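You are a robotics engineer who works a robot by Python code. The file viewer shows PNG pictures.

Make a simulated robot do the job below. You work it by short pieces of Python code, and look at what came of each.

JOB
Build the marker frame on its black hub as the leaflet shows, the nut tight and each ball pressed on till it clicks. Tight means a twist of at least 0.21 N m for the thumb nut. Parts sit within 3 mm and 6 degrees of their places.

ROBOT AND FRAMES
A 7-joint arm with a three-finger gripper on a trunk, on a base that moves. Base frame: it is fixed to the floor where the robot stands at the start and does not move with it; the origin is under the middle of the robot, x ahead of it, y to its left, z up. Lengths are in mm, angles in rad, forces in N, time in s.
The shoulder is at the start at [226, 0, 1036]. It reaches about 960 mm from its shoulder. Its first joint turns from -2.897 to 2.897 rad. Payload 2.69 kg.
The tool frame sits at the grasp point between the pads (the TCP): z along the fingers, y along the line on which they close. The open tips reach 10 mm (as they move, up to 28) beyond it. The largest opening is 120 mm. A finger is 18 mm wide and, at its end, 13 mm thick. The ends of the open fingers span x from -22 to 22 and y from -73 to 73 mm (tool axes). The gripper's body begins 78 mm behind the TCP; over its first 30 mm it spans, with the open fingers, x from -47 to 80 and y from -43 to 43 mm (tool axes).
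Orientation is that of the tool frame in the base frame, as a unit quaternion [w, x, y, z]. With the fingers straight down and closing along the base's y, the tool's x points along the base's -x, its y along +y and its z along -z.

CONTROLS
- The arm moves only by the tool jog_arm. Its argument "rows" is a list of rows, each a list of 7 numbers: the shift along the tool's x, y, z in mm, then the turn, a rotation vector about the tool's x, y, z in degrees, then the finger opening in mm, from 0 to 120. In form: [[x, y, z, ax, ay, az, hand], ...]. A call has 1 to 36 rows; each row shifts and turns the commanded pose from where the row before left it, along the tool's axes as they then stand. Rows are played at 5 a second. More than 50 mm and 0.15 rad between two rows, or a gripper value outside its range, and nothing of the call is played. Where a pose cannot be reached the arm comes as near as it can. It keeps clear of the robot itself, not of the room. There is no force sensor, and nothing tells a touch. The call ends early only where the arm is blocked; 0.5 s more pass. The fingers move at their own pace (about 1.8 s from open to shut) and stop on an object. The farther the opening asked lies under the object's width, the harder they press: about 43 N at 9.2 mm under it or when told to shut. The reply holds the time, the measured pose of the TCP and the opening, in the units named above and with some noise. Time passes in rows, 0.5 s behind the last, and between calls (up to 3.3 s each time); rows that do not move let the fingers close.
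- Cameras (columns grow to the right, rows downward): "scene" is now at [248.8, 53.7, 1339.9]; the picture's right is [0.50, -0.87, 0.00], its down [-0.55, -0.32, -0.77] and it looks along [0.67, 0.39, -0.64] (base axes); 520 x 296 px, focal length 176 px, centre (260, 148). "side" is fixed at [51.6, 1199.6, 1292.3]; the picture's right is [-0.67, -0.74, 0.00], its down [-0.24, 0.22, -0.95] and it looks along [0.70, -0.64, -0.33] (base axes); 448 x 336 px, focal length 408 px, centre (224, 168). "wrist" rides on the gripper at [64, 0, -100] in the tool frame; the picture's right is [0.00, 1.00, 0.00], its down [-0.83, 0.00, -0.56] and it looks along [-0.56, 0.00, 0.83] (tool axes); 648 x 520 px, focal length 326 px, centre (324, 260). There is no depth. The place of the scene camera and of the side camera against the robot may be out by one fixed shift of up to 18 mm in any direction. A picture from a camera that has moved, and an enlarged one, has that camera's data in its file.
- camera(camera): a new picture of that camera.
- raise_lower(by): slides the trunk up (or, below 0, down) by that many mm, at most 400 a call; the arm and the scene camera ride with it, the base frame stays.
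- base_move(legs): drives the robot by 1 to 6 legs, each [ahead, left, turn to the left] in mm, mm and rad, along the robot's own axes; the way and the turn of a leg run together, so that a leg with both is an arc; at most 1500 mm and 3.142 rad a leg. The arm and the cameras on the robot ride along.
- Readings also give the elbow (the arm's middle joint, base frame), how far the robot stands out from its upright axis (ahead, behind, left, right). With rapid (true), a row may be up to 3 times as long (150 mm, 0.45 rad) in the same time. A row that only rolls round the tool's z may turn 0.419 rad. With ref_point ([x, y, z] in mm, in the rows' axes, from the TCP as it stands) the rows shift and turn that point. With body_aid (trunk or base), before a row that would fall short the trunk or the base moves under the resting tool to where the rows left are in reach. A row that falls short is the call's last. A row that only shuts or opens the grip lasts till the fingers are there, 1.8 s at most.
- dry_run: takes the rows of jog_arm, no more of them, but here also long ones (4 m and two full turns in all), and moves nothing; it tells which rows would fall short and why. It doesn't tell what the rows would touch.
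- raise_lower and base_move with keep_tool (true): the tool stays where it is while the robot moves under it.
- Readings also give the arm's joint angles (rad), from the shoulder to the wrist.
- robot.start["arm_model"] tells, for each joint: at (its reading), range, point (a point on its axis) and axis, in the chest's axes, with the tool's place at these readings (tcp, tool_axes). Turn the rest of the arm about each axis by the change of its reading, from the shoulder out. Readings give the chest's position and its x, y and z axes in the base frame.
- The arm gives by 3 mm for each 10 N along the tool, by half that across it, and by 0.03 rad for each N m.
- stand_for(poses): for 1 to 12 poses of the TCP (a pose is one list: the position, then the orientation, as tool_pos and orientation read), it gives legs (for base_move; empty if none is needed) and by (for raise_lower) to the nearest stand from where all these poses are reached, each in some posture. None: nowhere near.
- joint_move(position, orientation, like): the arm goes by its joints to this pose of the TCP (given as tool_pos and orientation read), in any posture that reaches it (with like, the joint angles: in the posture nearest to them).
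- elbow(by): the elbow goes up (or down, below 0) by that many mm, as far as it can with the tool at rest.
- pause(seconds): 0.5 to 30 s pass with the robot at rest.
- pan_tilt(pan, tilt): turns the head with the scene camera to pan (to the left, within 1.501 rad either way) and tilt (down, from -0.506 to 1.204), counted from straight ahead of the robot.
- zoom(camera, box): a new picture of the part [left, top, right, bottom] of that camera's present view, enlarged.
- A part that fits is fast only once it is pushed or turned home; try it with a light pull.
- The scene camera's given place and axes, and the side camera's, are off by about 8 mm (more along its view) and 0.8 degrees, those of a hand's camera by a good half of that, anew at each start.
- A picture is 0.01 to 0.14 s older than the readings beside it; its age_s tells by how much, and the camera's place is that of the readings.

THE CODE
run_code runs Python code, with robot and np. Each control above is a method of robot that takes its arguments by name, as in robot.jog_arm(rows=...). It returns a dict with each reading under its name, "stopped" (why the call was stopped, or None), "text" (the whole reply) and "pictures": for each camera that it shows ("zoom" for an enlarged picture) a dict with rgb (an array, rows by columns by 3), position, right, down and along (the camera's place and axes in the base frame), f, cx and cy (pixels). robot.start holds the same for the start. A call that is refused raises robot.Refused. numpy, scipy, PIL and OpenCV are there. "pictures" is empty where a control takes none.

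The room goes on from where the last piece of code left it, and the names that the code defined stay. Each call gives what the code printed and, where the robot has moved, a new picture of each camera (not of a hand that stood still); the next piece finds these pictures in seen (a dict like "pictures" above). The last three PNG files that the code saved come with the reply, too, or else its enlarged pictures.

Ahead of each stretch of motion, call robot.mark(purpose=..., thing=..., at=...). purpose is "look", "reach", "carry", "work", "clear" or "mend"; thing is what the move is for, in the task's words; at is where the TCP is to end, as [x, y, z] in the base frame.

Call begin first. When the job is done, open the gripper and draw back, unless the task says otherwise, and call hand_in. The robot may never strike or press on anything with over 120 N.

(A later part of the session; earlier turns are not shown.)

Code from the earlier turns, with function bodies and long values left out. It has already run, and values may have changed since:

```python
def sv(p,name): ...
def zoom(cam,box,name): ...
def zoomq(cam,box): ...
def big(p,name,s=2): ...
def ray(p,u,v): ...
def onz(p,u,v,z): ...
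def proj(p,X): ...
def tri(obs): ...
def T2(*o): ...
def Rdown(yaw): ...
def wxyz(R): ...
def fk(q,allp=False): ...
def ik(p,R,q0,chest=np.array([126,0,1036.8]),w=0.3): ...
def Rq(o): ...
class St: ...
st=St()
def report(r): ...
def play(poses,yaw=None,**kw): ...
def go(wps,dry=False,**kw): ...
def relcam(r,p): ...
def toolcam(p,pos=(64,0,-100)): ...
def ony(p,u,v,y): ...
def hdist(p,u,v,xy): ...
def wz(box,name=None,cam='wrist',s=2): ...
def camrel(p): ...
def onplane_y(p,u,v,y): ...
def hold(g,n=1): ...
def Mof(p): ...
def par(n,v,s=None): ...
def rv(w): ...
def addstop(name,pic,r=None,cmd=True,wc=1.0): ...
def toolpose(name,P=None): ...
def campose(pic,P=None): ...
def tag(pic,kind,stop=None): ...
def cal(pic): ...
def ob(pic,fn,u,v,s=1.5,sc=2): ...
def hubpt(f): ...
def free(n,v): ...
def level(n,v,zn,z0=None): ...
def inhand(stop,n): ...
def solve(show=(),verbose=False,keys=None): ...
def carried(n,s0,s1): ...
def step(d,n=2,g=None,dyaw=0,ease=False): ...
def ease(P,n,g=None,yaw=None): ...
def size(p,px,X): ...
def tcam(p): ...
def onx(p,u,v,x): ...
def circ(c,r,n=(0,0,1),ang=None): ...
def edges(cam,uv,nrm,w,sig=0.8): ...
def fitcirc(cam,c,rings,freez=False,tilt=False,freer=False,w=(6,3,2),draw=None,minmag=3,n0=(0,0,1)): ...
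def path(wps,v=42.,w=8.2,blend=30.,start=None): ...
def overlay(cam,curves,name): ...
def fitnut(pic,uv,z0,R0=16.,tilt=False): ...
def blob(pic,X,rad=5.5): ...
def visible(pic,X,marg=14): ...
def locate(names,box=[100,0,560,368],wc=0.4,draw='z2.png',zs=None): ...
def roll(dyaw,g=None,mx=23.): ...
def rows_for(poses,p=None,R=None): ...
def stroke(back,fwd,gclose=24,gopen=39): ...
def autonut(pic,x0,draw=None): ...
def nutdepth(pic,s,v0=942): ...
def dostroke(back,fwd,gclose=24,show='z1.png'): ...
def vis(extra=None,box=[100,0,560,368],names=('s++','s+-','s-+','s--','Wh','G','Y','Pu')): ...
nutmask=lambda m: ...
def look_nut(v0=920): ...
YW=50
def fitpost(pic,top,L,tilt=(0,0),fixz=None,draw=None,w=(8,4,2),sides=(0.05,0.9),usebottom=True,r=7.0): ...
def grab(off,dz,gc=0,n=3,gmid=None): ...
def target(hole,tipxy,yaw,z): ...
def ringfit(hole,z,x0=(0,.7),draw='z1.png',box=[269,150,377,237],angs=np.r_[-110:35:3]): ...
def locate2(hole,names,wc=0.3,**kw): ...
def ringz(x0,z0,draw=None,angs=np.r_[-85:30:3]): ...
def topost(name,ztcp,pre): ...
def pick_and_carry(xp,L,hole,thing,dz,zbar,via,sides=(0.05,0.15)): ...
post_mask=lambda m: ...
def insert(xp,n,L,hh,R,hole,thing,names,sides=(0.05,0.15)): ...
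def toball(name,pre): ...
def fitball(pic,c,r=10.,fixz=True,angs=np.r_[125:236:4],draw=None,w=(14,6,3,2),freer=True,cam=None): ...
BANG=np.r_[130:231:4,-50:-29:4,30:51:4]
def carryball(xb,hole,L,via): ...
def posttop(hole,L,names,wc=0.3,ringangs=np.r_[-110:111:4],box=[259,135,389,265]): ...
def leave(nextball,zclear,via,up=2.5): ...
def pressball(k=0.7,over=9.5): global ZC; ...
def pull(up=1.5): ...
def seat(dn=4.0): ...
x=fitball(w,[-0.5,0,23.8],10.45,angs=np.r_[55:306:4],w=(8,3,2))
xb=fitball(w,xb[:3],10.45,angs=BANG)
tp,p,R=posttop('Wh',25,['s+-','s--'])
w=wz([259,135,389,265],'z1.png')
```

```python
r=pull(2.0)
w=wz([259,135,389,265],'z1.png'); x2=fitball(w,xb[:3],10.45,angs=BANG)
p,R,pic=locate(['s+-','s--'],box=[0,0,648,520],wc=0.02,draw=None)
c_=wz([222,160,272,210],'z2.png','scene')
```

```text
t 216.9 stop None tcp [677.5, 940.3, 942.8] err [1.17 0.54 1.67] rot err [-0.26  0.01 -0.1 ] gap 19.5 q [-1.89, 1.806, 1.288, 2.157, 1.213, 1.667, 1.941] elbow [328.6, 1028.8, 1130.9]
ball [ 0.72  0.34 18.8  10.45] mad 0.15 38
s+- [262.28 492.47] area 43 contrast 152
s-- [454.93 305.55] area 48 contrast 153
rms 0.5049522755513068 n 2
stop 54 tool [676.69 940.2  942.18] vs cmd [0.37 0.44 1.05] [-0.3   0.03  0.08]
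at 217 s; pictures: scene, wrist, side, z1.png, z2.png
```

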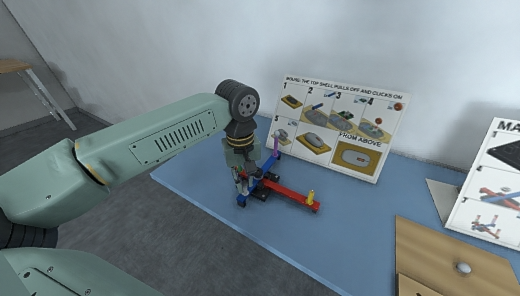

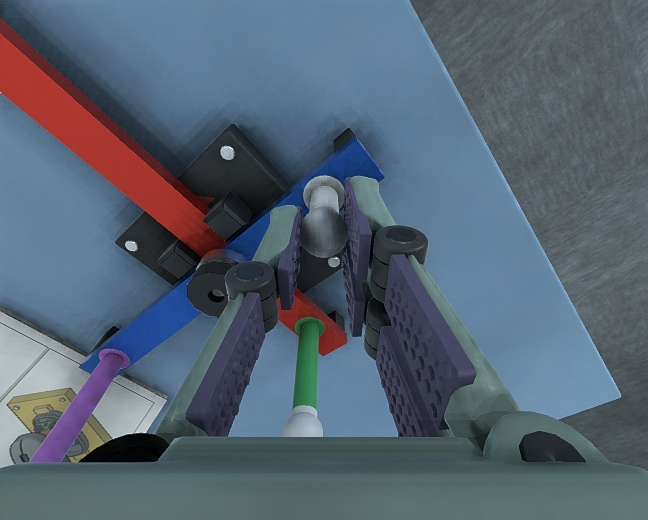

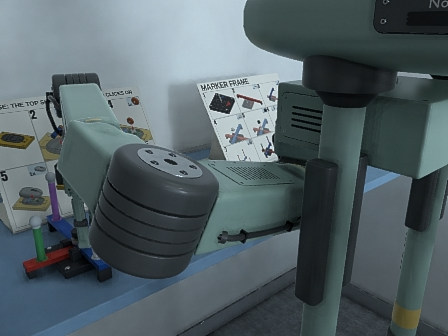

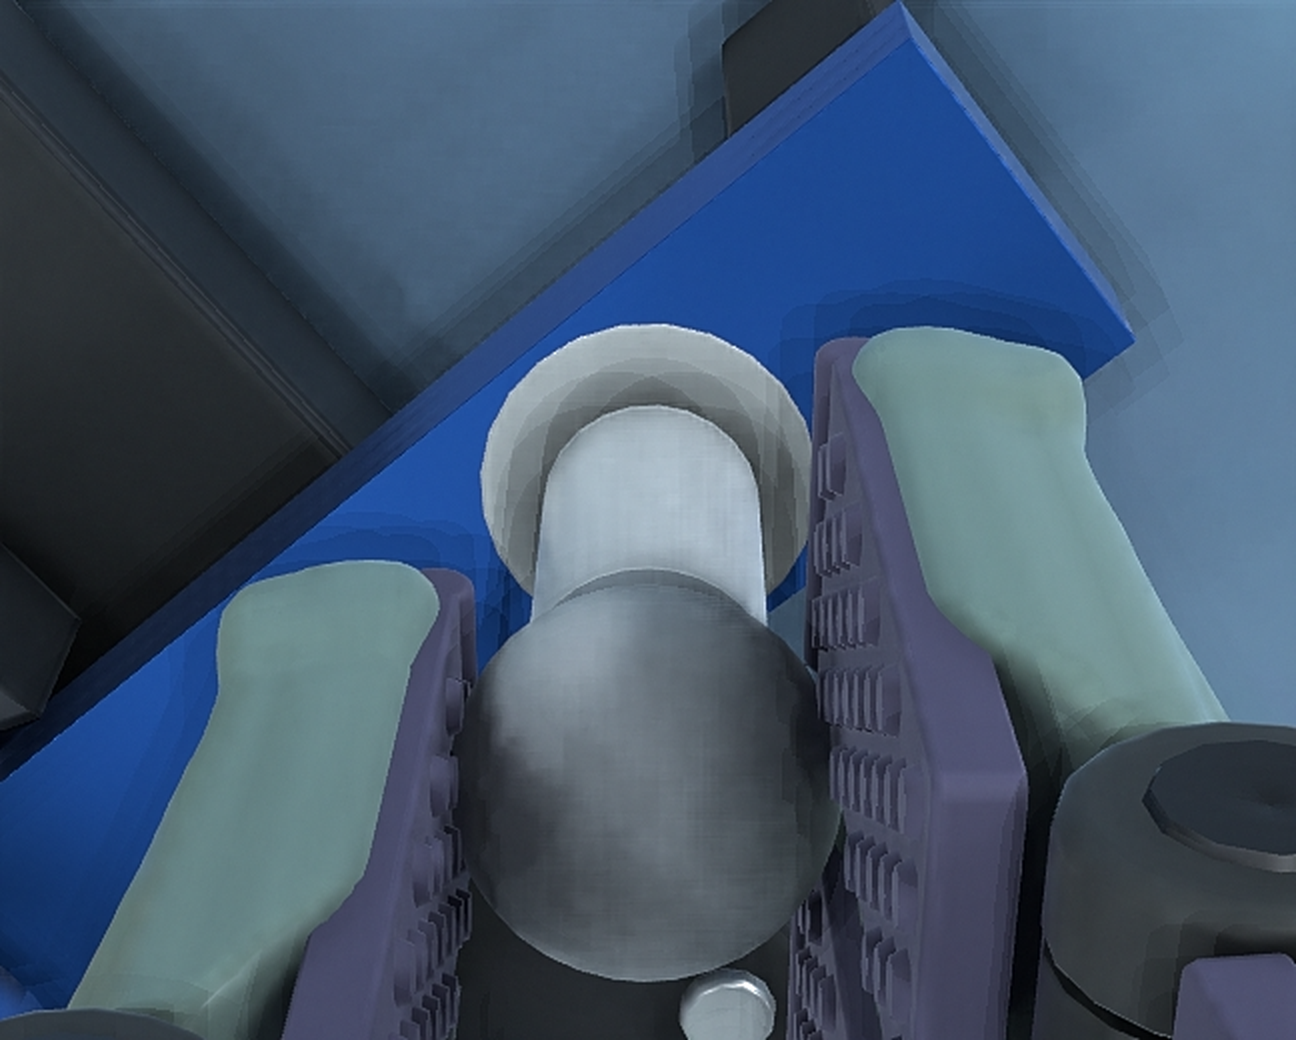

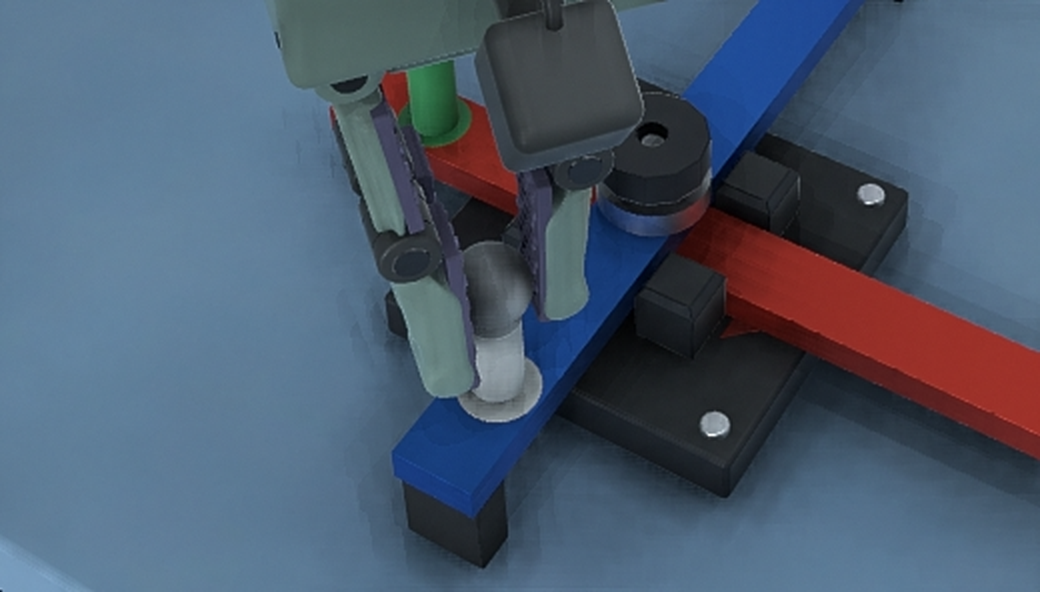

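```python
r=seat(4.0)
w=wz([259,135,389,265],'z3.png')
r=leave('B4',984,[([686,880,984],YW,34),([756,465,968],YW,34)])
w=wz([269,185,377,272],'z1.png'); x=fitball(w,[0,0,24.5],10.45,angs=np.r_[55:306:4],w=(25,8,3,2),draw='z1.png')
s_=wz([10,150,190,285],'z2.png','side')
```

```text
t 217.5 stop None tcp [677.9, 940.7, 941.5] err [1.57 0.94 6.37] rot err [-0.16 -0.2  -0.1 ] gap 19.5 q [-1.89, 1.805, 1.293, 2.162, 1.22, 1.662, 1.937] elbow [328.6, 1028.8, 1130.9]
t 218.1 stop None tcp [677.6, 940.3, 938.4] err [1.27 0.54 0.77] rot err [-0.16 -0.2  -0.1 ] gap 33.9 q [-1.892, 1.803, 1.295, 2.166, 1.222, 1.658, 1.936] elbow [328.0, 1030.8, 1128.5]
t 222.6 stop None tcp [763.8, 410.3, 886.2] err [-0.4   0.07 -0.8 ] rot err [-0.06 -0.15 -0.1 ] gap 33.9 q [-0.367, 1.861, 1.541, 1.957, 1.293, 1.489, 0.675] elbow [735.3, 773.3, 1141.1]
ball [-1.23 -0.31 24.5  10.54] mad 0.16 63
at 223 s; pictures: scene, wrist, side, z3.png, z1.png, z2.png
```

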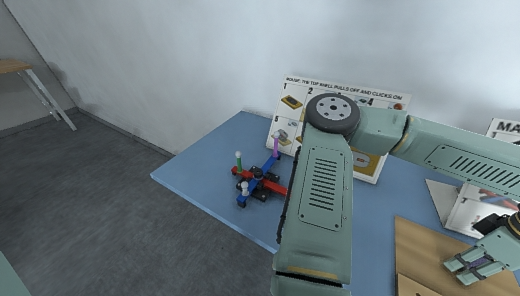

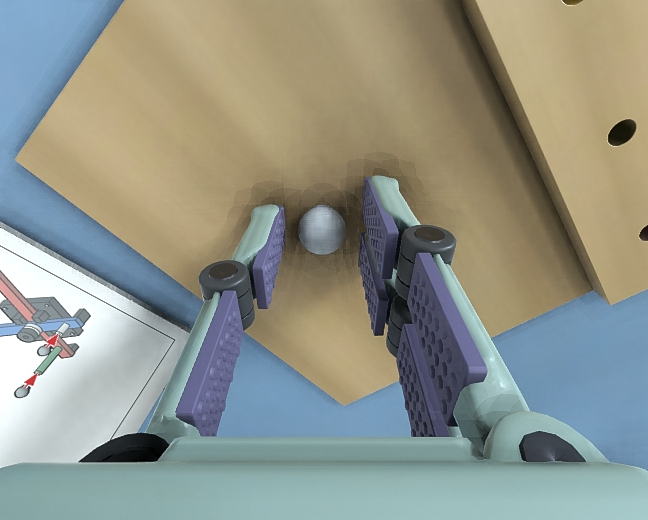

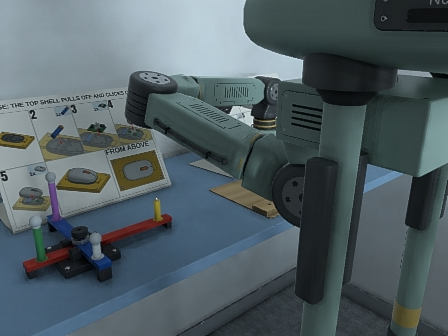

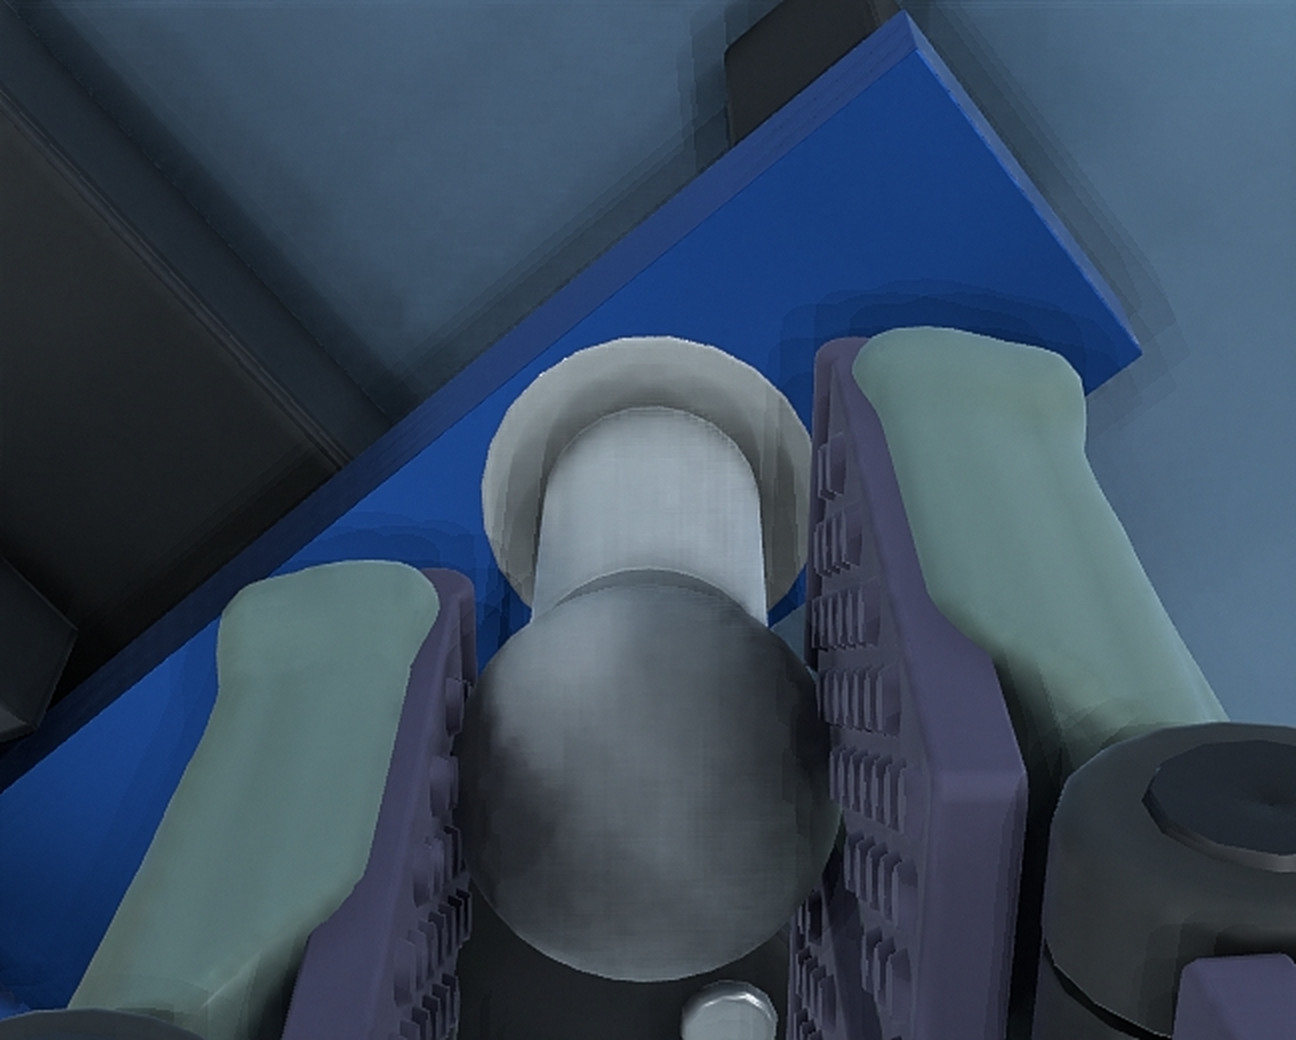

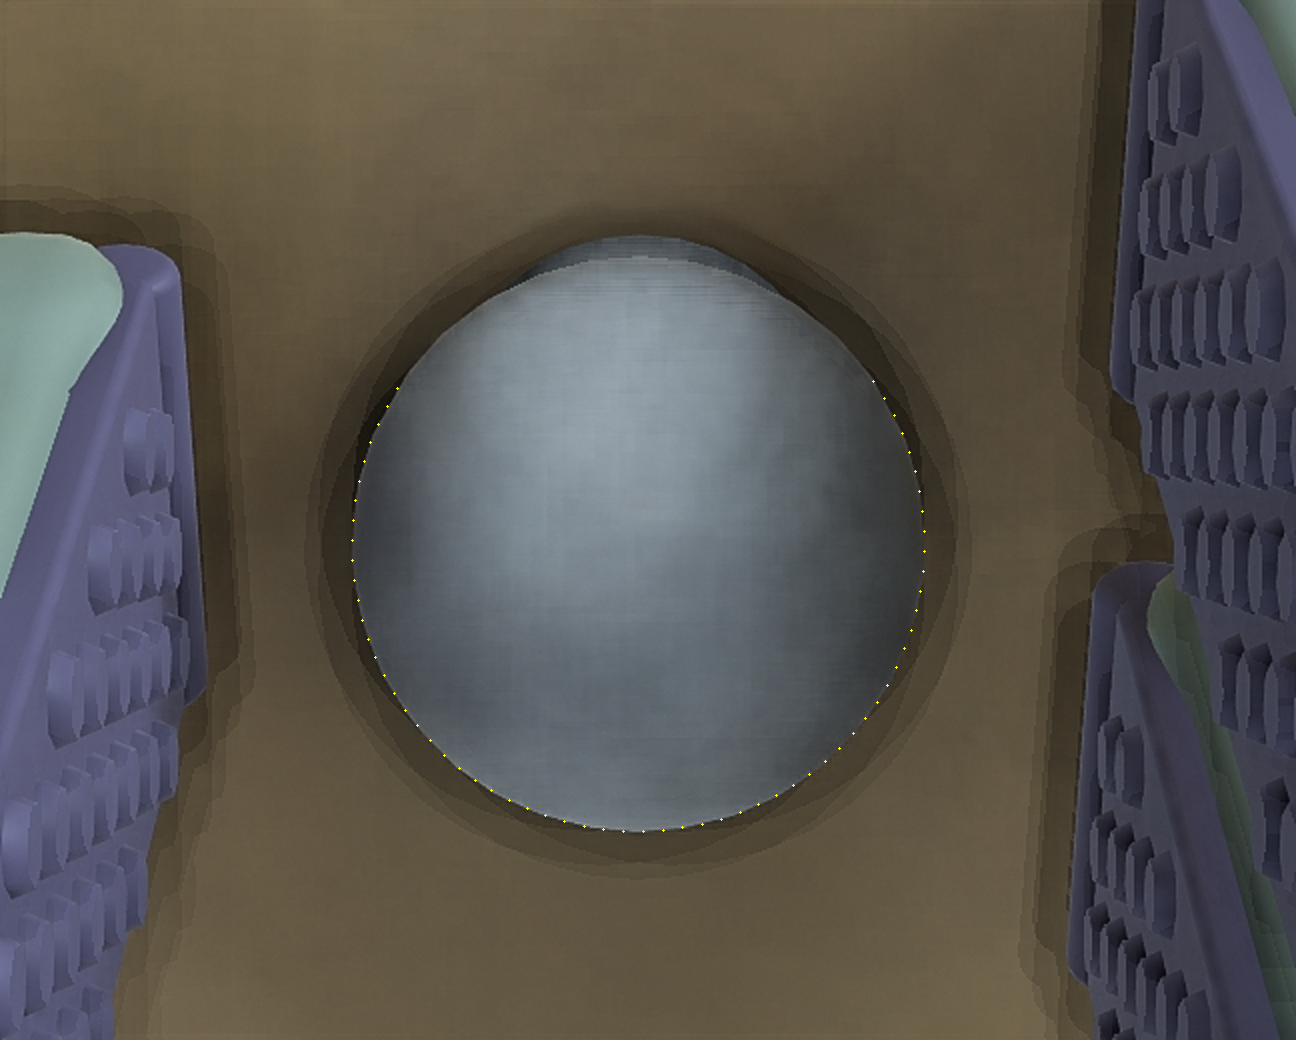

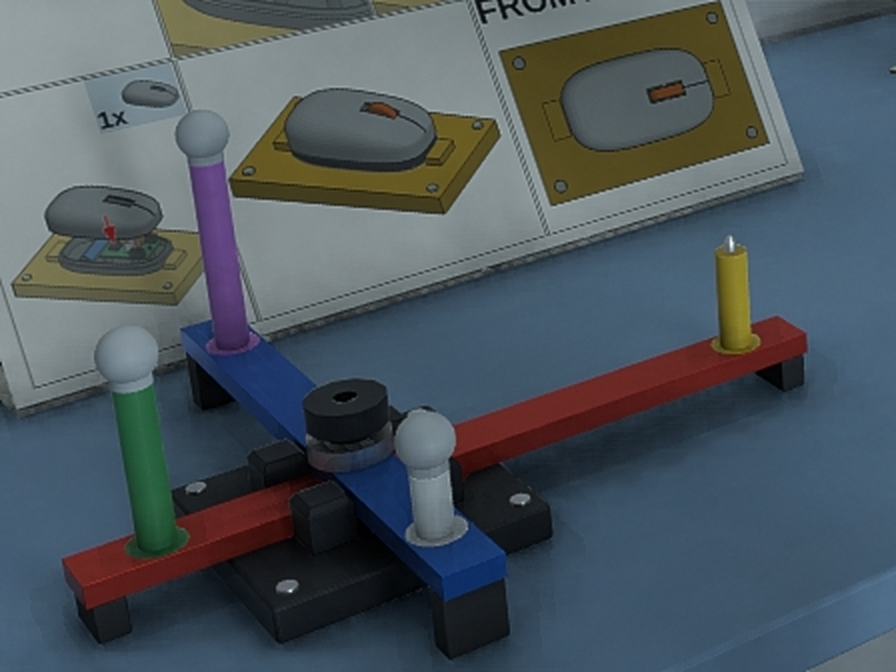

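```python
x=fitball(w,[-0.7,-0.3,23.6],10.45,angs=np.r_[55:306:4],w=(8,3,2))
robot.mark(purpose='reach',thing='ball',at=[float(st.p[0]),float(st.p[1]),float(st.p[2]-4.5)])
r=grab((x[0]*0.6,(x[1]-0.4)*0.75),4.5,9,n=2,gmid=28)
w=wz([269,185,377,272],'z1.png'); xb=fitball(w,[0,0.4,18.9],10.45,angs=BANG,draw='z1.png')
```

```text
ball [-0.74 -0.31 23.6  10.46] mad 0.16 63
t 224.5 stop None tcp [766.2, 411.3, 882.1] err [ 1.31  1.07 -0.4 ] rot err [-0.16 -0.2   0.05] gap 19.3 q [-0.365, 1.854, 1.552, 1.957, 1.304, 1.482, 0.677] elbow [737.6, 768.8, 1139.0]
ball [-0.16  0.41 18.9  10.54] mad 0.24 38
at 225 s; pictures: scene, wrist, side, z1.png
```

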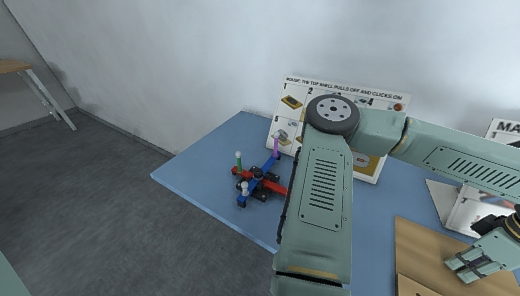

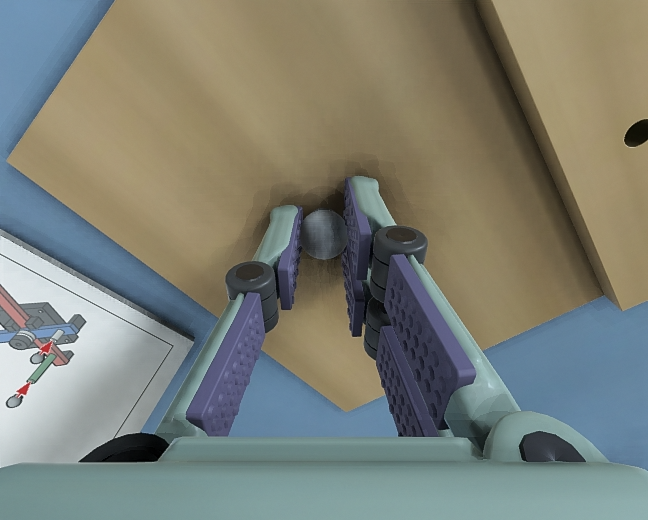

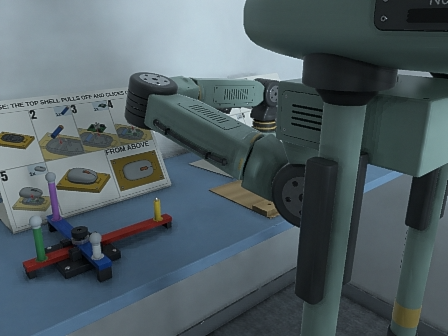

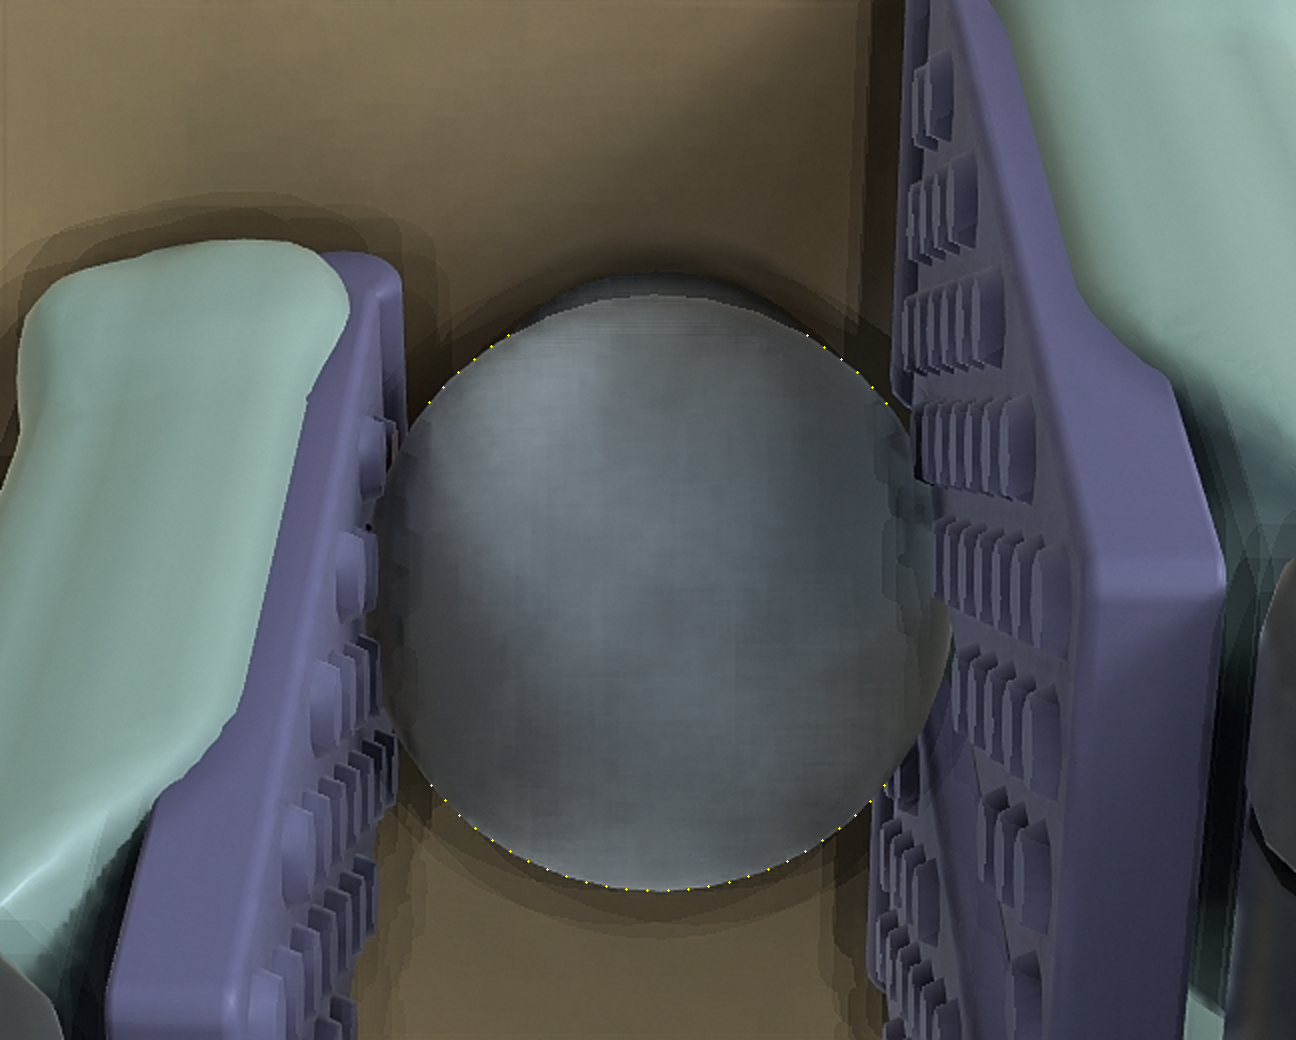

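```python
xb=fitball(w,[0.3,0.4,17.9],10.45,angs=BANG)
r=carryball(xb,'Y',45,[([762,480,960],YW,9),([752,700,993],YW,9)])
w=wz([269,185,377,272]); xb=fitball(w,xb[:3],10.45,angs=BANG)
w=wz([0,0,648,520],'z2.png')
tp,p,R=posttop('Y',45,['s--']); print(tp,xb)
```

```text
ball [ 0.4   0.4  17.9  10.45] mad 0.24 38
t 228.1 stop None tcp [751.2, 764.3, 962.6] err [1.11 0.89 2.11] rot err [ 0.15 -0.06  0.05] gap 19.3 q [-1.389, 1.817, 1.216, 2.19, 1.164, 1.705, 1.388] elbow [501.5, 1020.4, 1131.4]
ball [ 0.37  0.41 17.9  10.44] mad 0.19 38
s-- [965.8  531.89] area 38 contrast 90
rms 0.32072356363947196 n 1
stop 55 tool [750.72 764.07 961.41] vs cmd [0.63 0.65 0.93] [ 0.07 -0.05  0.11]
fit c [ 1.11  0.53 86.83] tilt deg [0. 0.] scale 1.000 mad 0.19 n 56
rms 0.2661222766275669 n 2
vs cmd [0.53 0.41 0.94] top by model [ 1.12  0.53 41.84]
fit c [ 0.98  0.79 41.99] tilt deg [0. 0.] scale 1.000 mad 0.21 n 43
[ 0.98  0.79 41.84] [ 0.37  0.41 17.9  10.44]
at 228 s; pictures: scene, wrist, side, z2.png, z1.png
```

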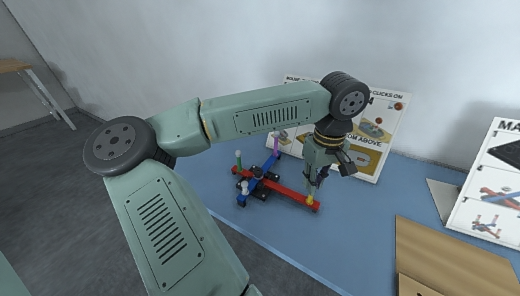

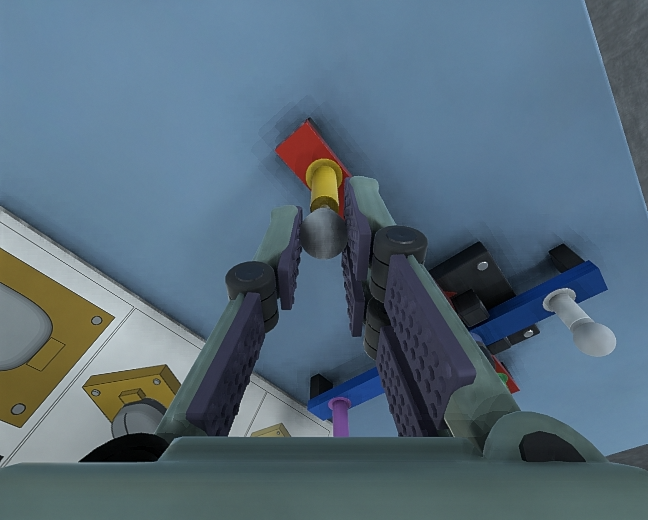

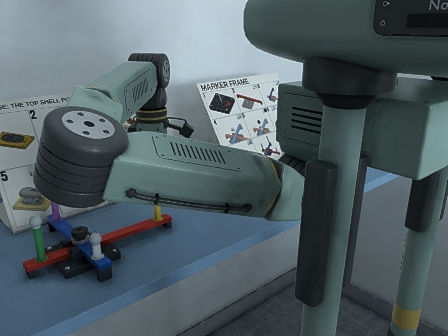

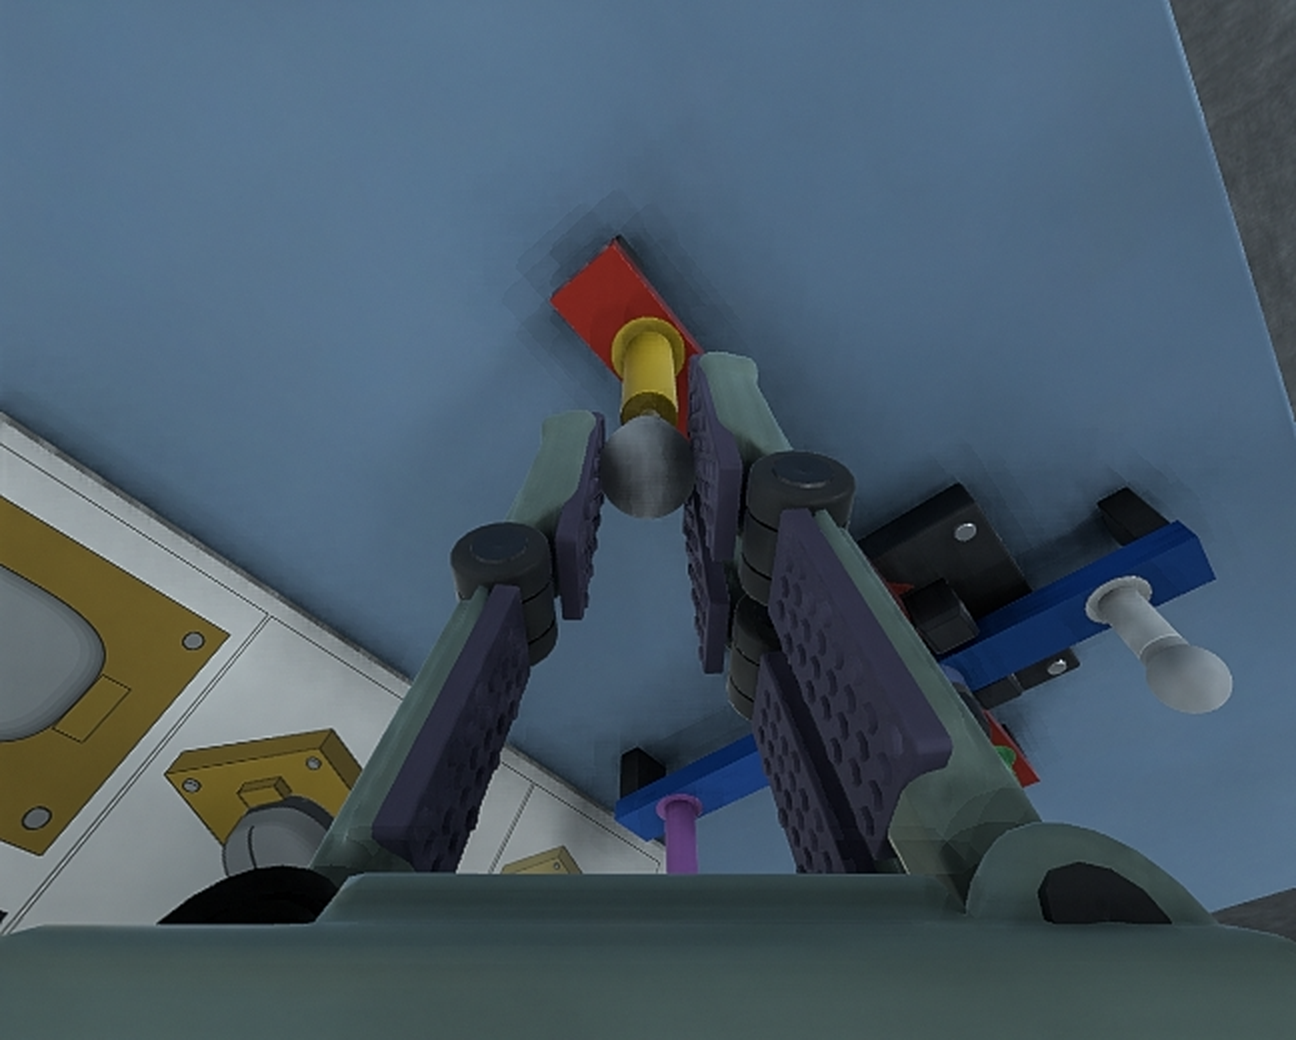

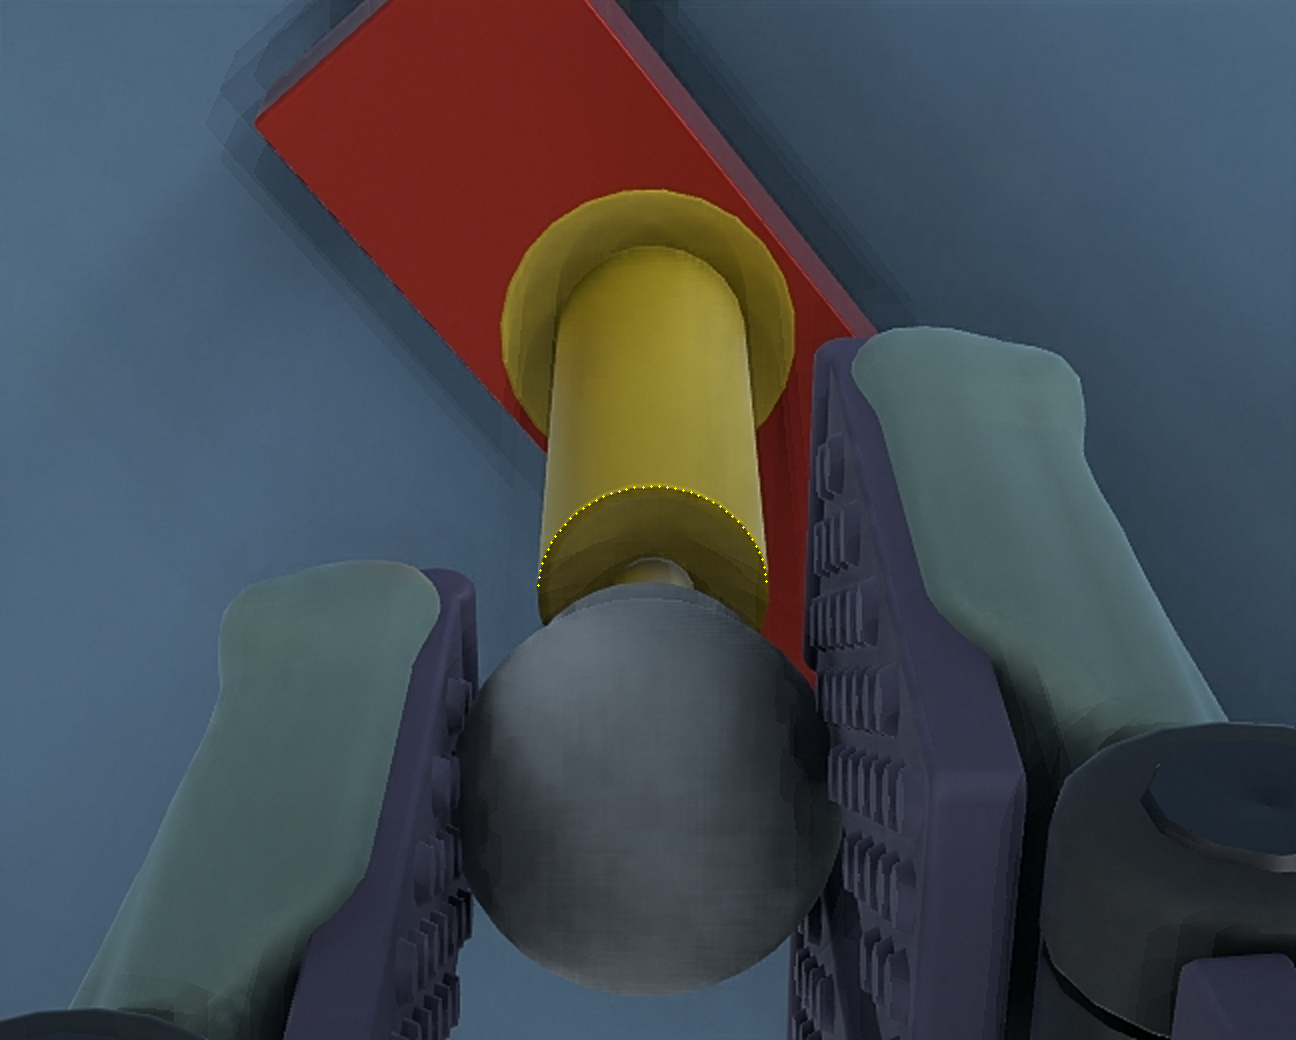

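```python
r=pressball(0.6,9.5)
w=wz([259,135,389,265],'z1.png'); x2=fitball(w,xb[:3],10.45,angs=BANG)
c_=wz([290,170,335,215],'z2.png','scene')
```

```text
[-0.41 -0.14 -0.  ] 11.940985153144709
t 230.1 stop None tcp [750.7, 761.9, 949.2] err [ 1.01 -1.38 10.15] rot err [ 0.04 -0.36  0.16] gap 19.3 q [-1.391, 1.799, 1.241, 2.21, 1.192, 1.684, 1.377] elbow [502.2, 1018.7, 1127.4]
ball [ 0.23  0.45 17.9  10.45] mad 0.22 38
at 230 s; pictures: scene, wrist, side, z1.png, z2.png
```

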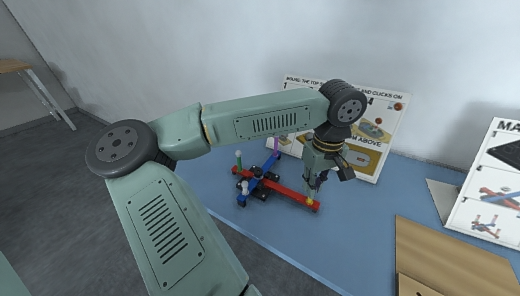

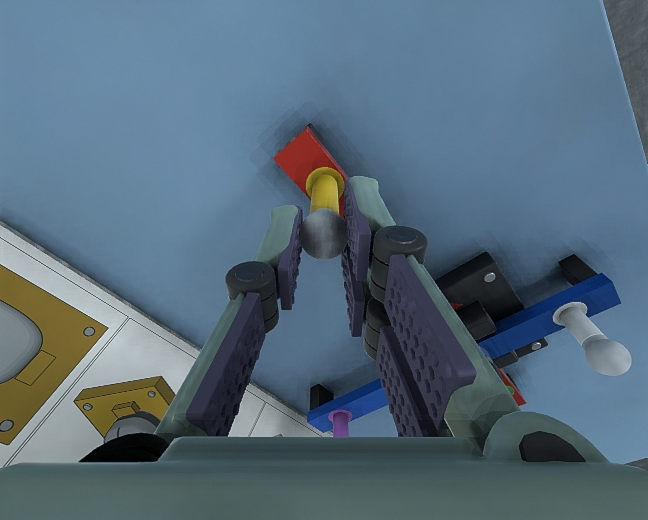

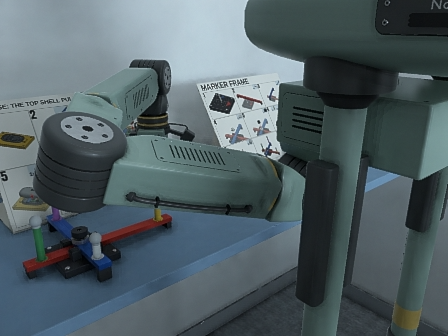

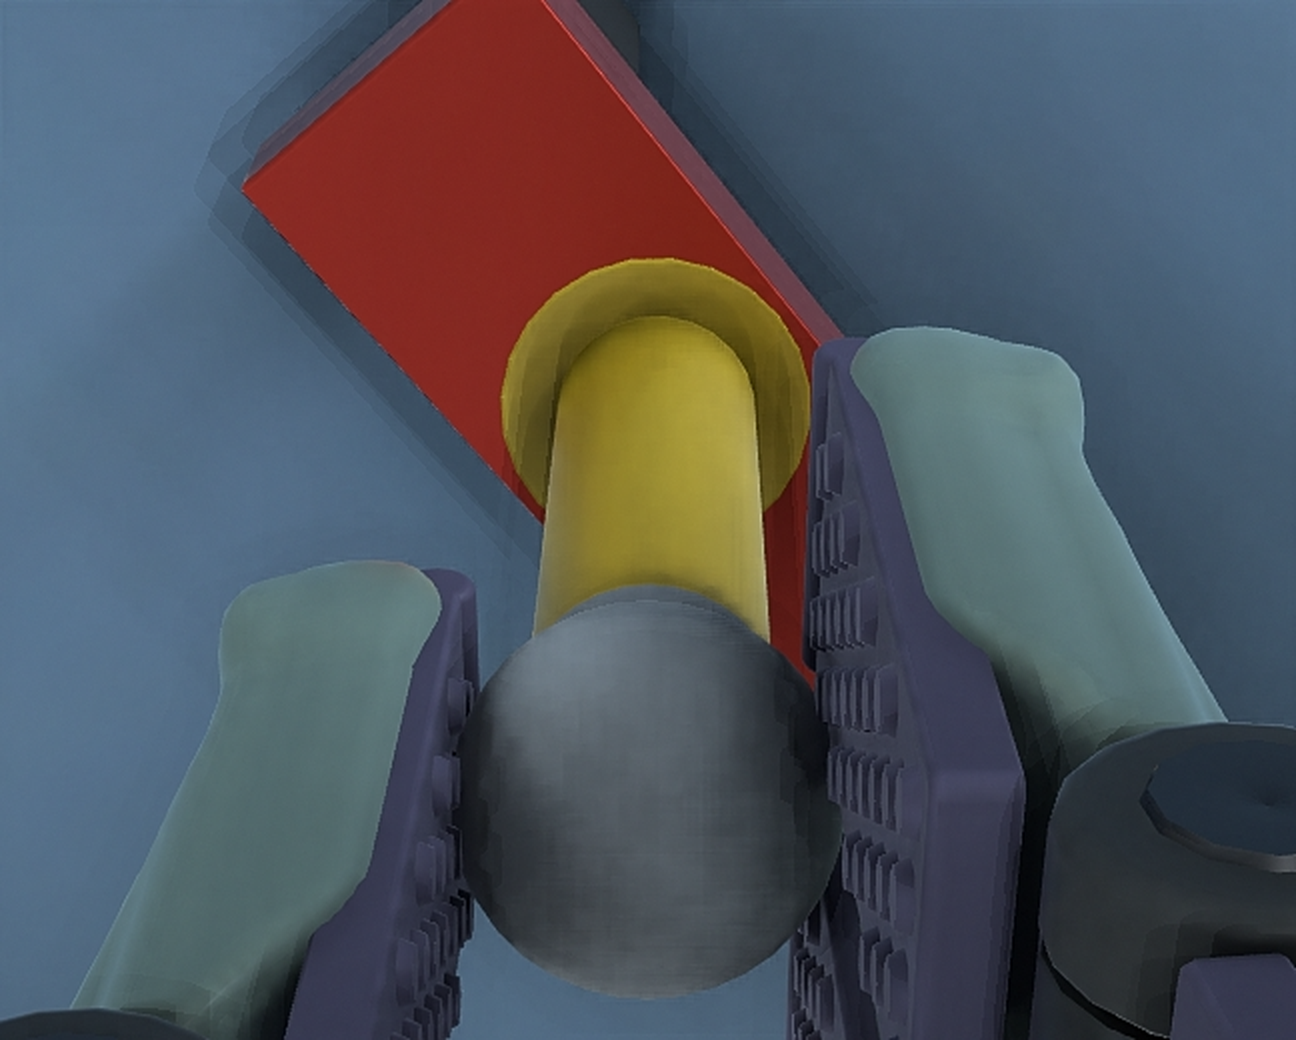

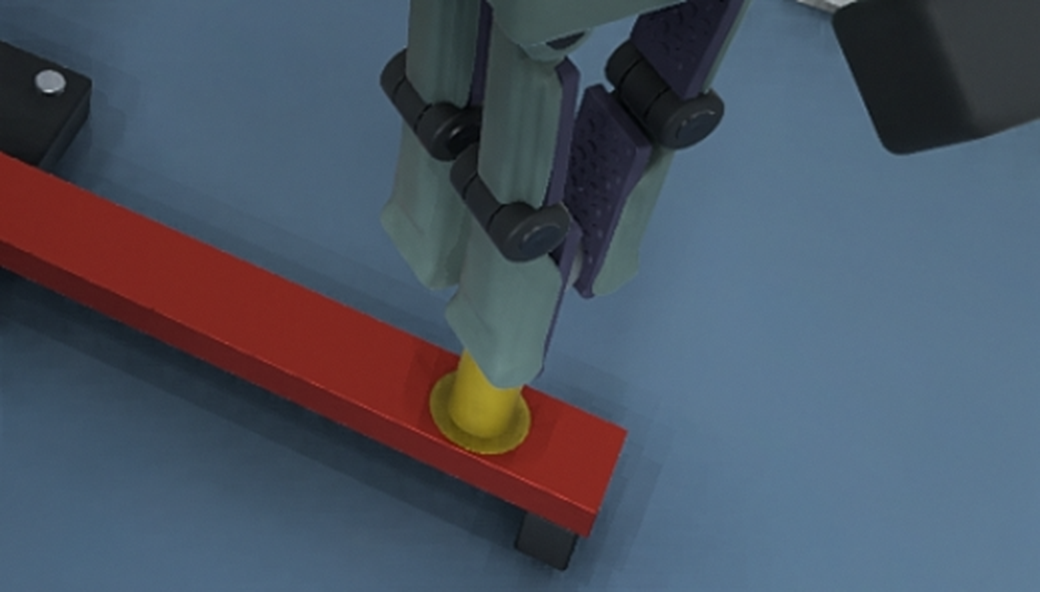

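```python
r=pull(2.2)
w=wz([259,135,389,265],'z1.png'); x2=fitball(w,xb[:3],10.45,angs=BANG)
s_=wz([130,195,185,240],'z2.png','side')
```

```text
t 231.1 stop None tcp [750.3, 763.3, 950.8] err [0.61 0.02 0.05] rot err [ 0.05 -0.1  -0.1 ] gap 19.3 q [-1.393, 1.803, 1.234, 2.206, 1.183, 1.691, 1.381] elbow [500.3, 1018.8, 1130.5]
ball [ 0.2   0.45 17.9  10.45] mad 0.19 38
at 231 s; pictures: scene, wrist, side, z1.png, z2.png
```

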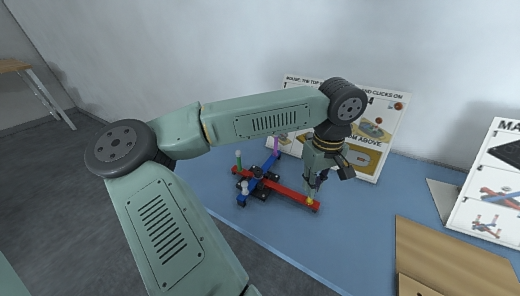

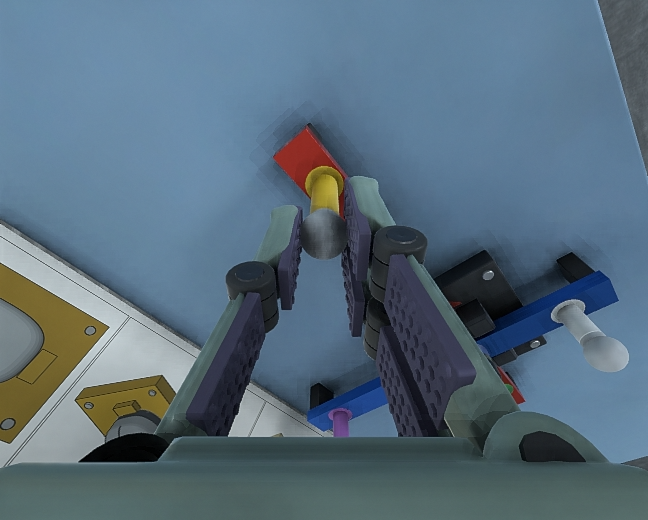

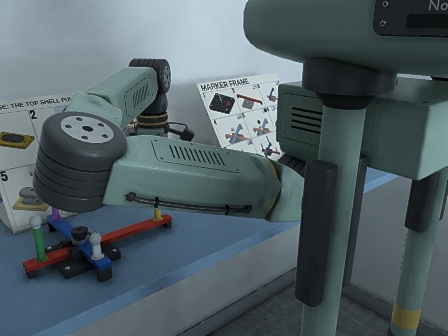

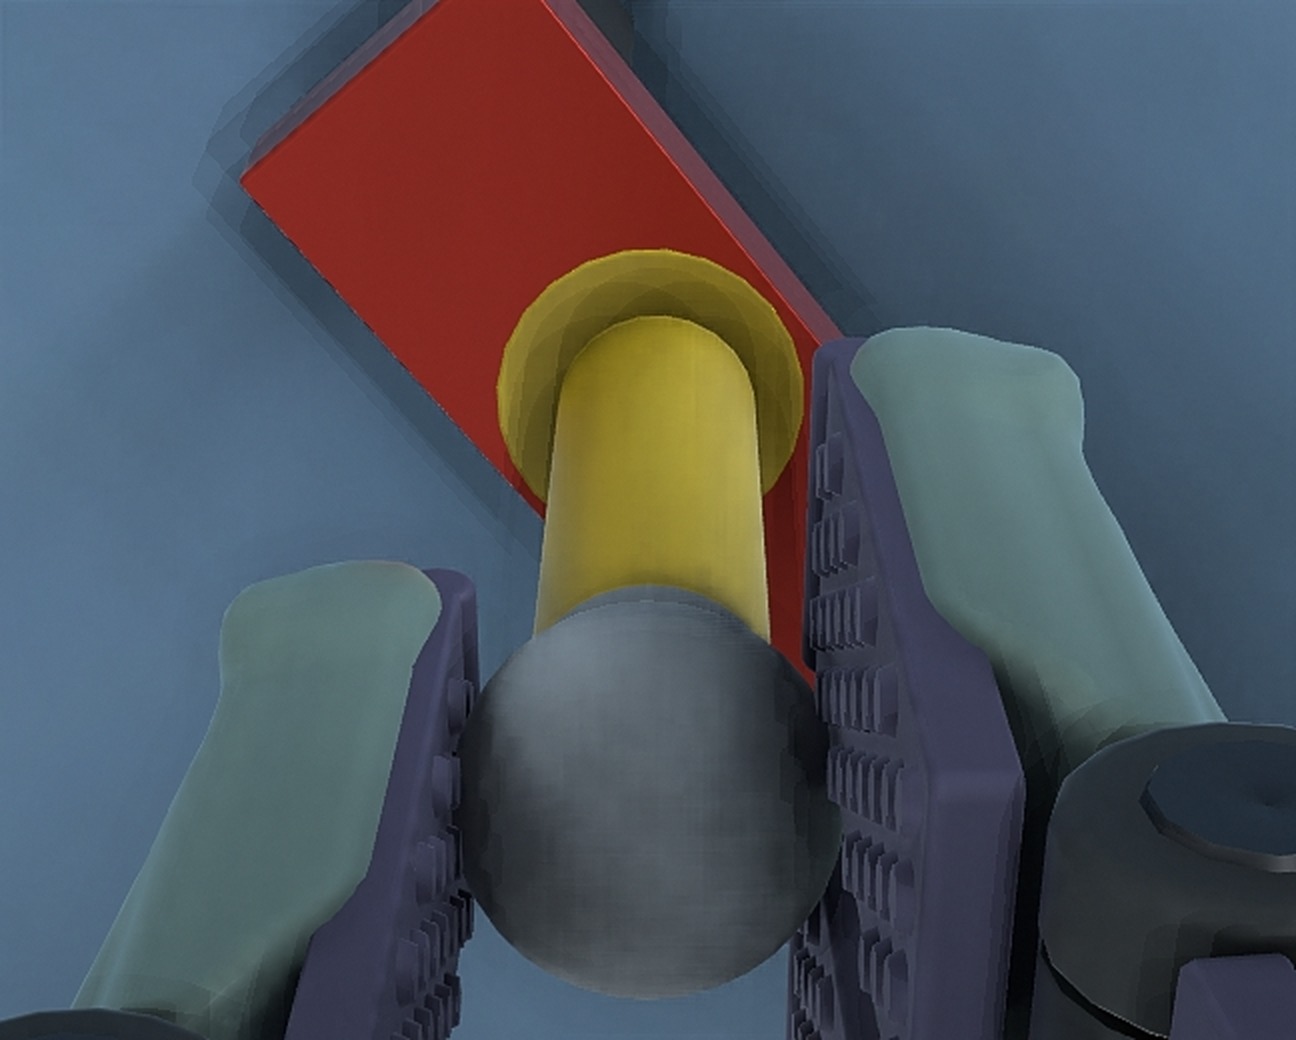

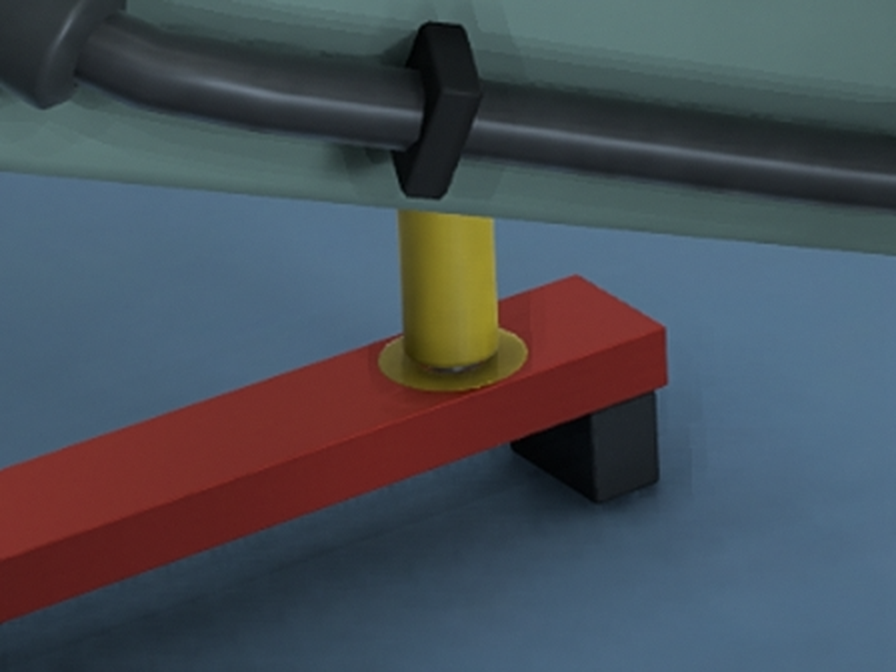

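```python
r=seat(4.0)
P=st.p.copy(); E=[735.,670.,1085.]
robot.mark(purpose='clear',thing='ball',at=E)
play([(P+[0,0,2.5],st.R,34),(P+[0,0,2.5],st.R,34)])
wp=[([P[0],P[1],P[2]+22],YW,36,16),([P[0],P[1],1005],YW,42,30),(E,YW,70)]
t=robot.dry_run(rows=rows_for(path(wp)[0]))['text']; assert 'every row' in t,t
r=go(wp)
s_=wz([10,160,190,290],'z1.png','side')
c_=wz([222,125,332,220],'z2.png','scene')
l_=wz([185,65,300,170],'z3.png','side')
```

```text
t 232.0 stop None tcp [750.2, 762.4, 949.2] err [ 0.51 -0.88  4.65] rot err [ 0.19 -0.42 -0.05] gap 19.3 q [-1.389, 1.803, 1.239, 2.211, 1.19, 1.688, 1.375] elbow [500.2, 1018.5, 1128.6]
t 232.6 stop None tcp [750.5, 763.3, 948.3] err [0.81 0.02 1.25] rot err [ 0.25 -0.26 -0.05] gap 33.8 q [-1.389, 1.803, 1.241, 2.213, 1.19, 1.688, 1.374] elbow [500.2, 1018.5, 1128.6]
t 234.4 stop None tcp [735.8, 669.3, 1085.6] err [ 0.8 -0.7  0.6] rot err [ 0.3  -0.11 -0.1 ] gap 70.3 q [-1.199, 2.056, 1.005, 2.039, 0.874, 1.789, 1.199] elbow [546.8, 960.1, 1219.7]
at 234 s; pictures: scene, wrist, side, z1.png, z2.png, z3.png
```

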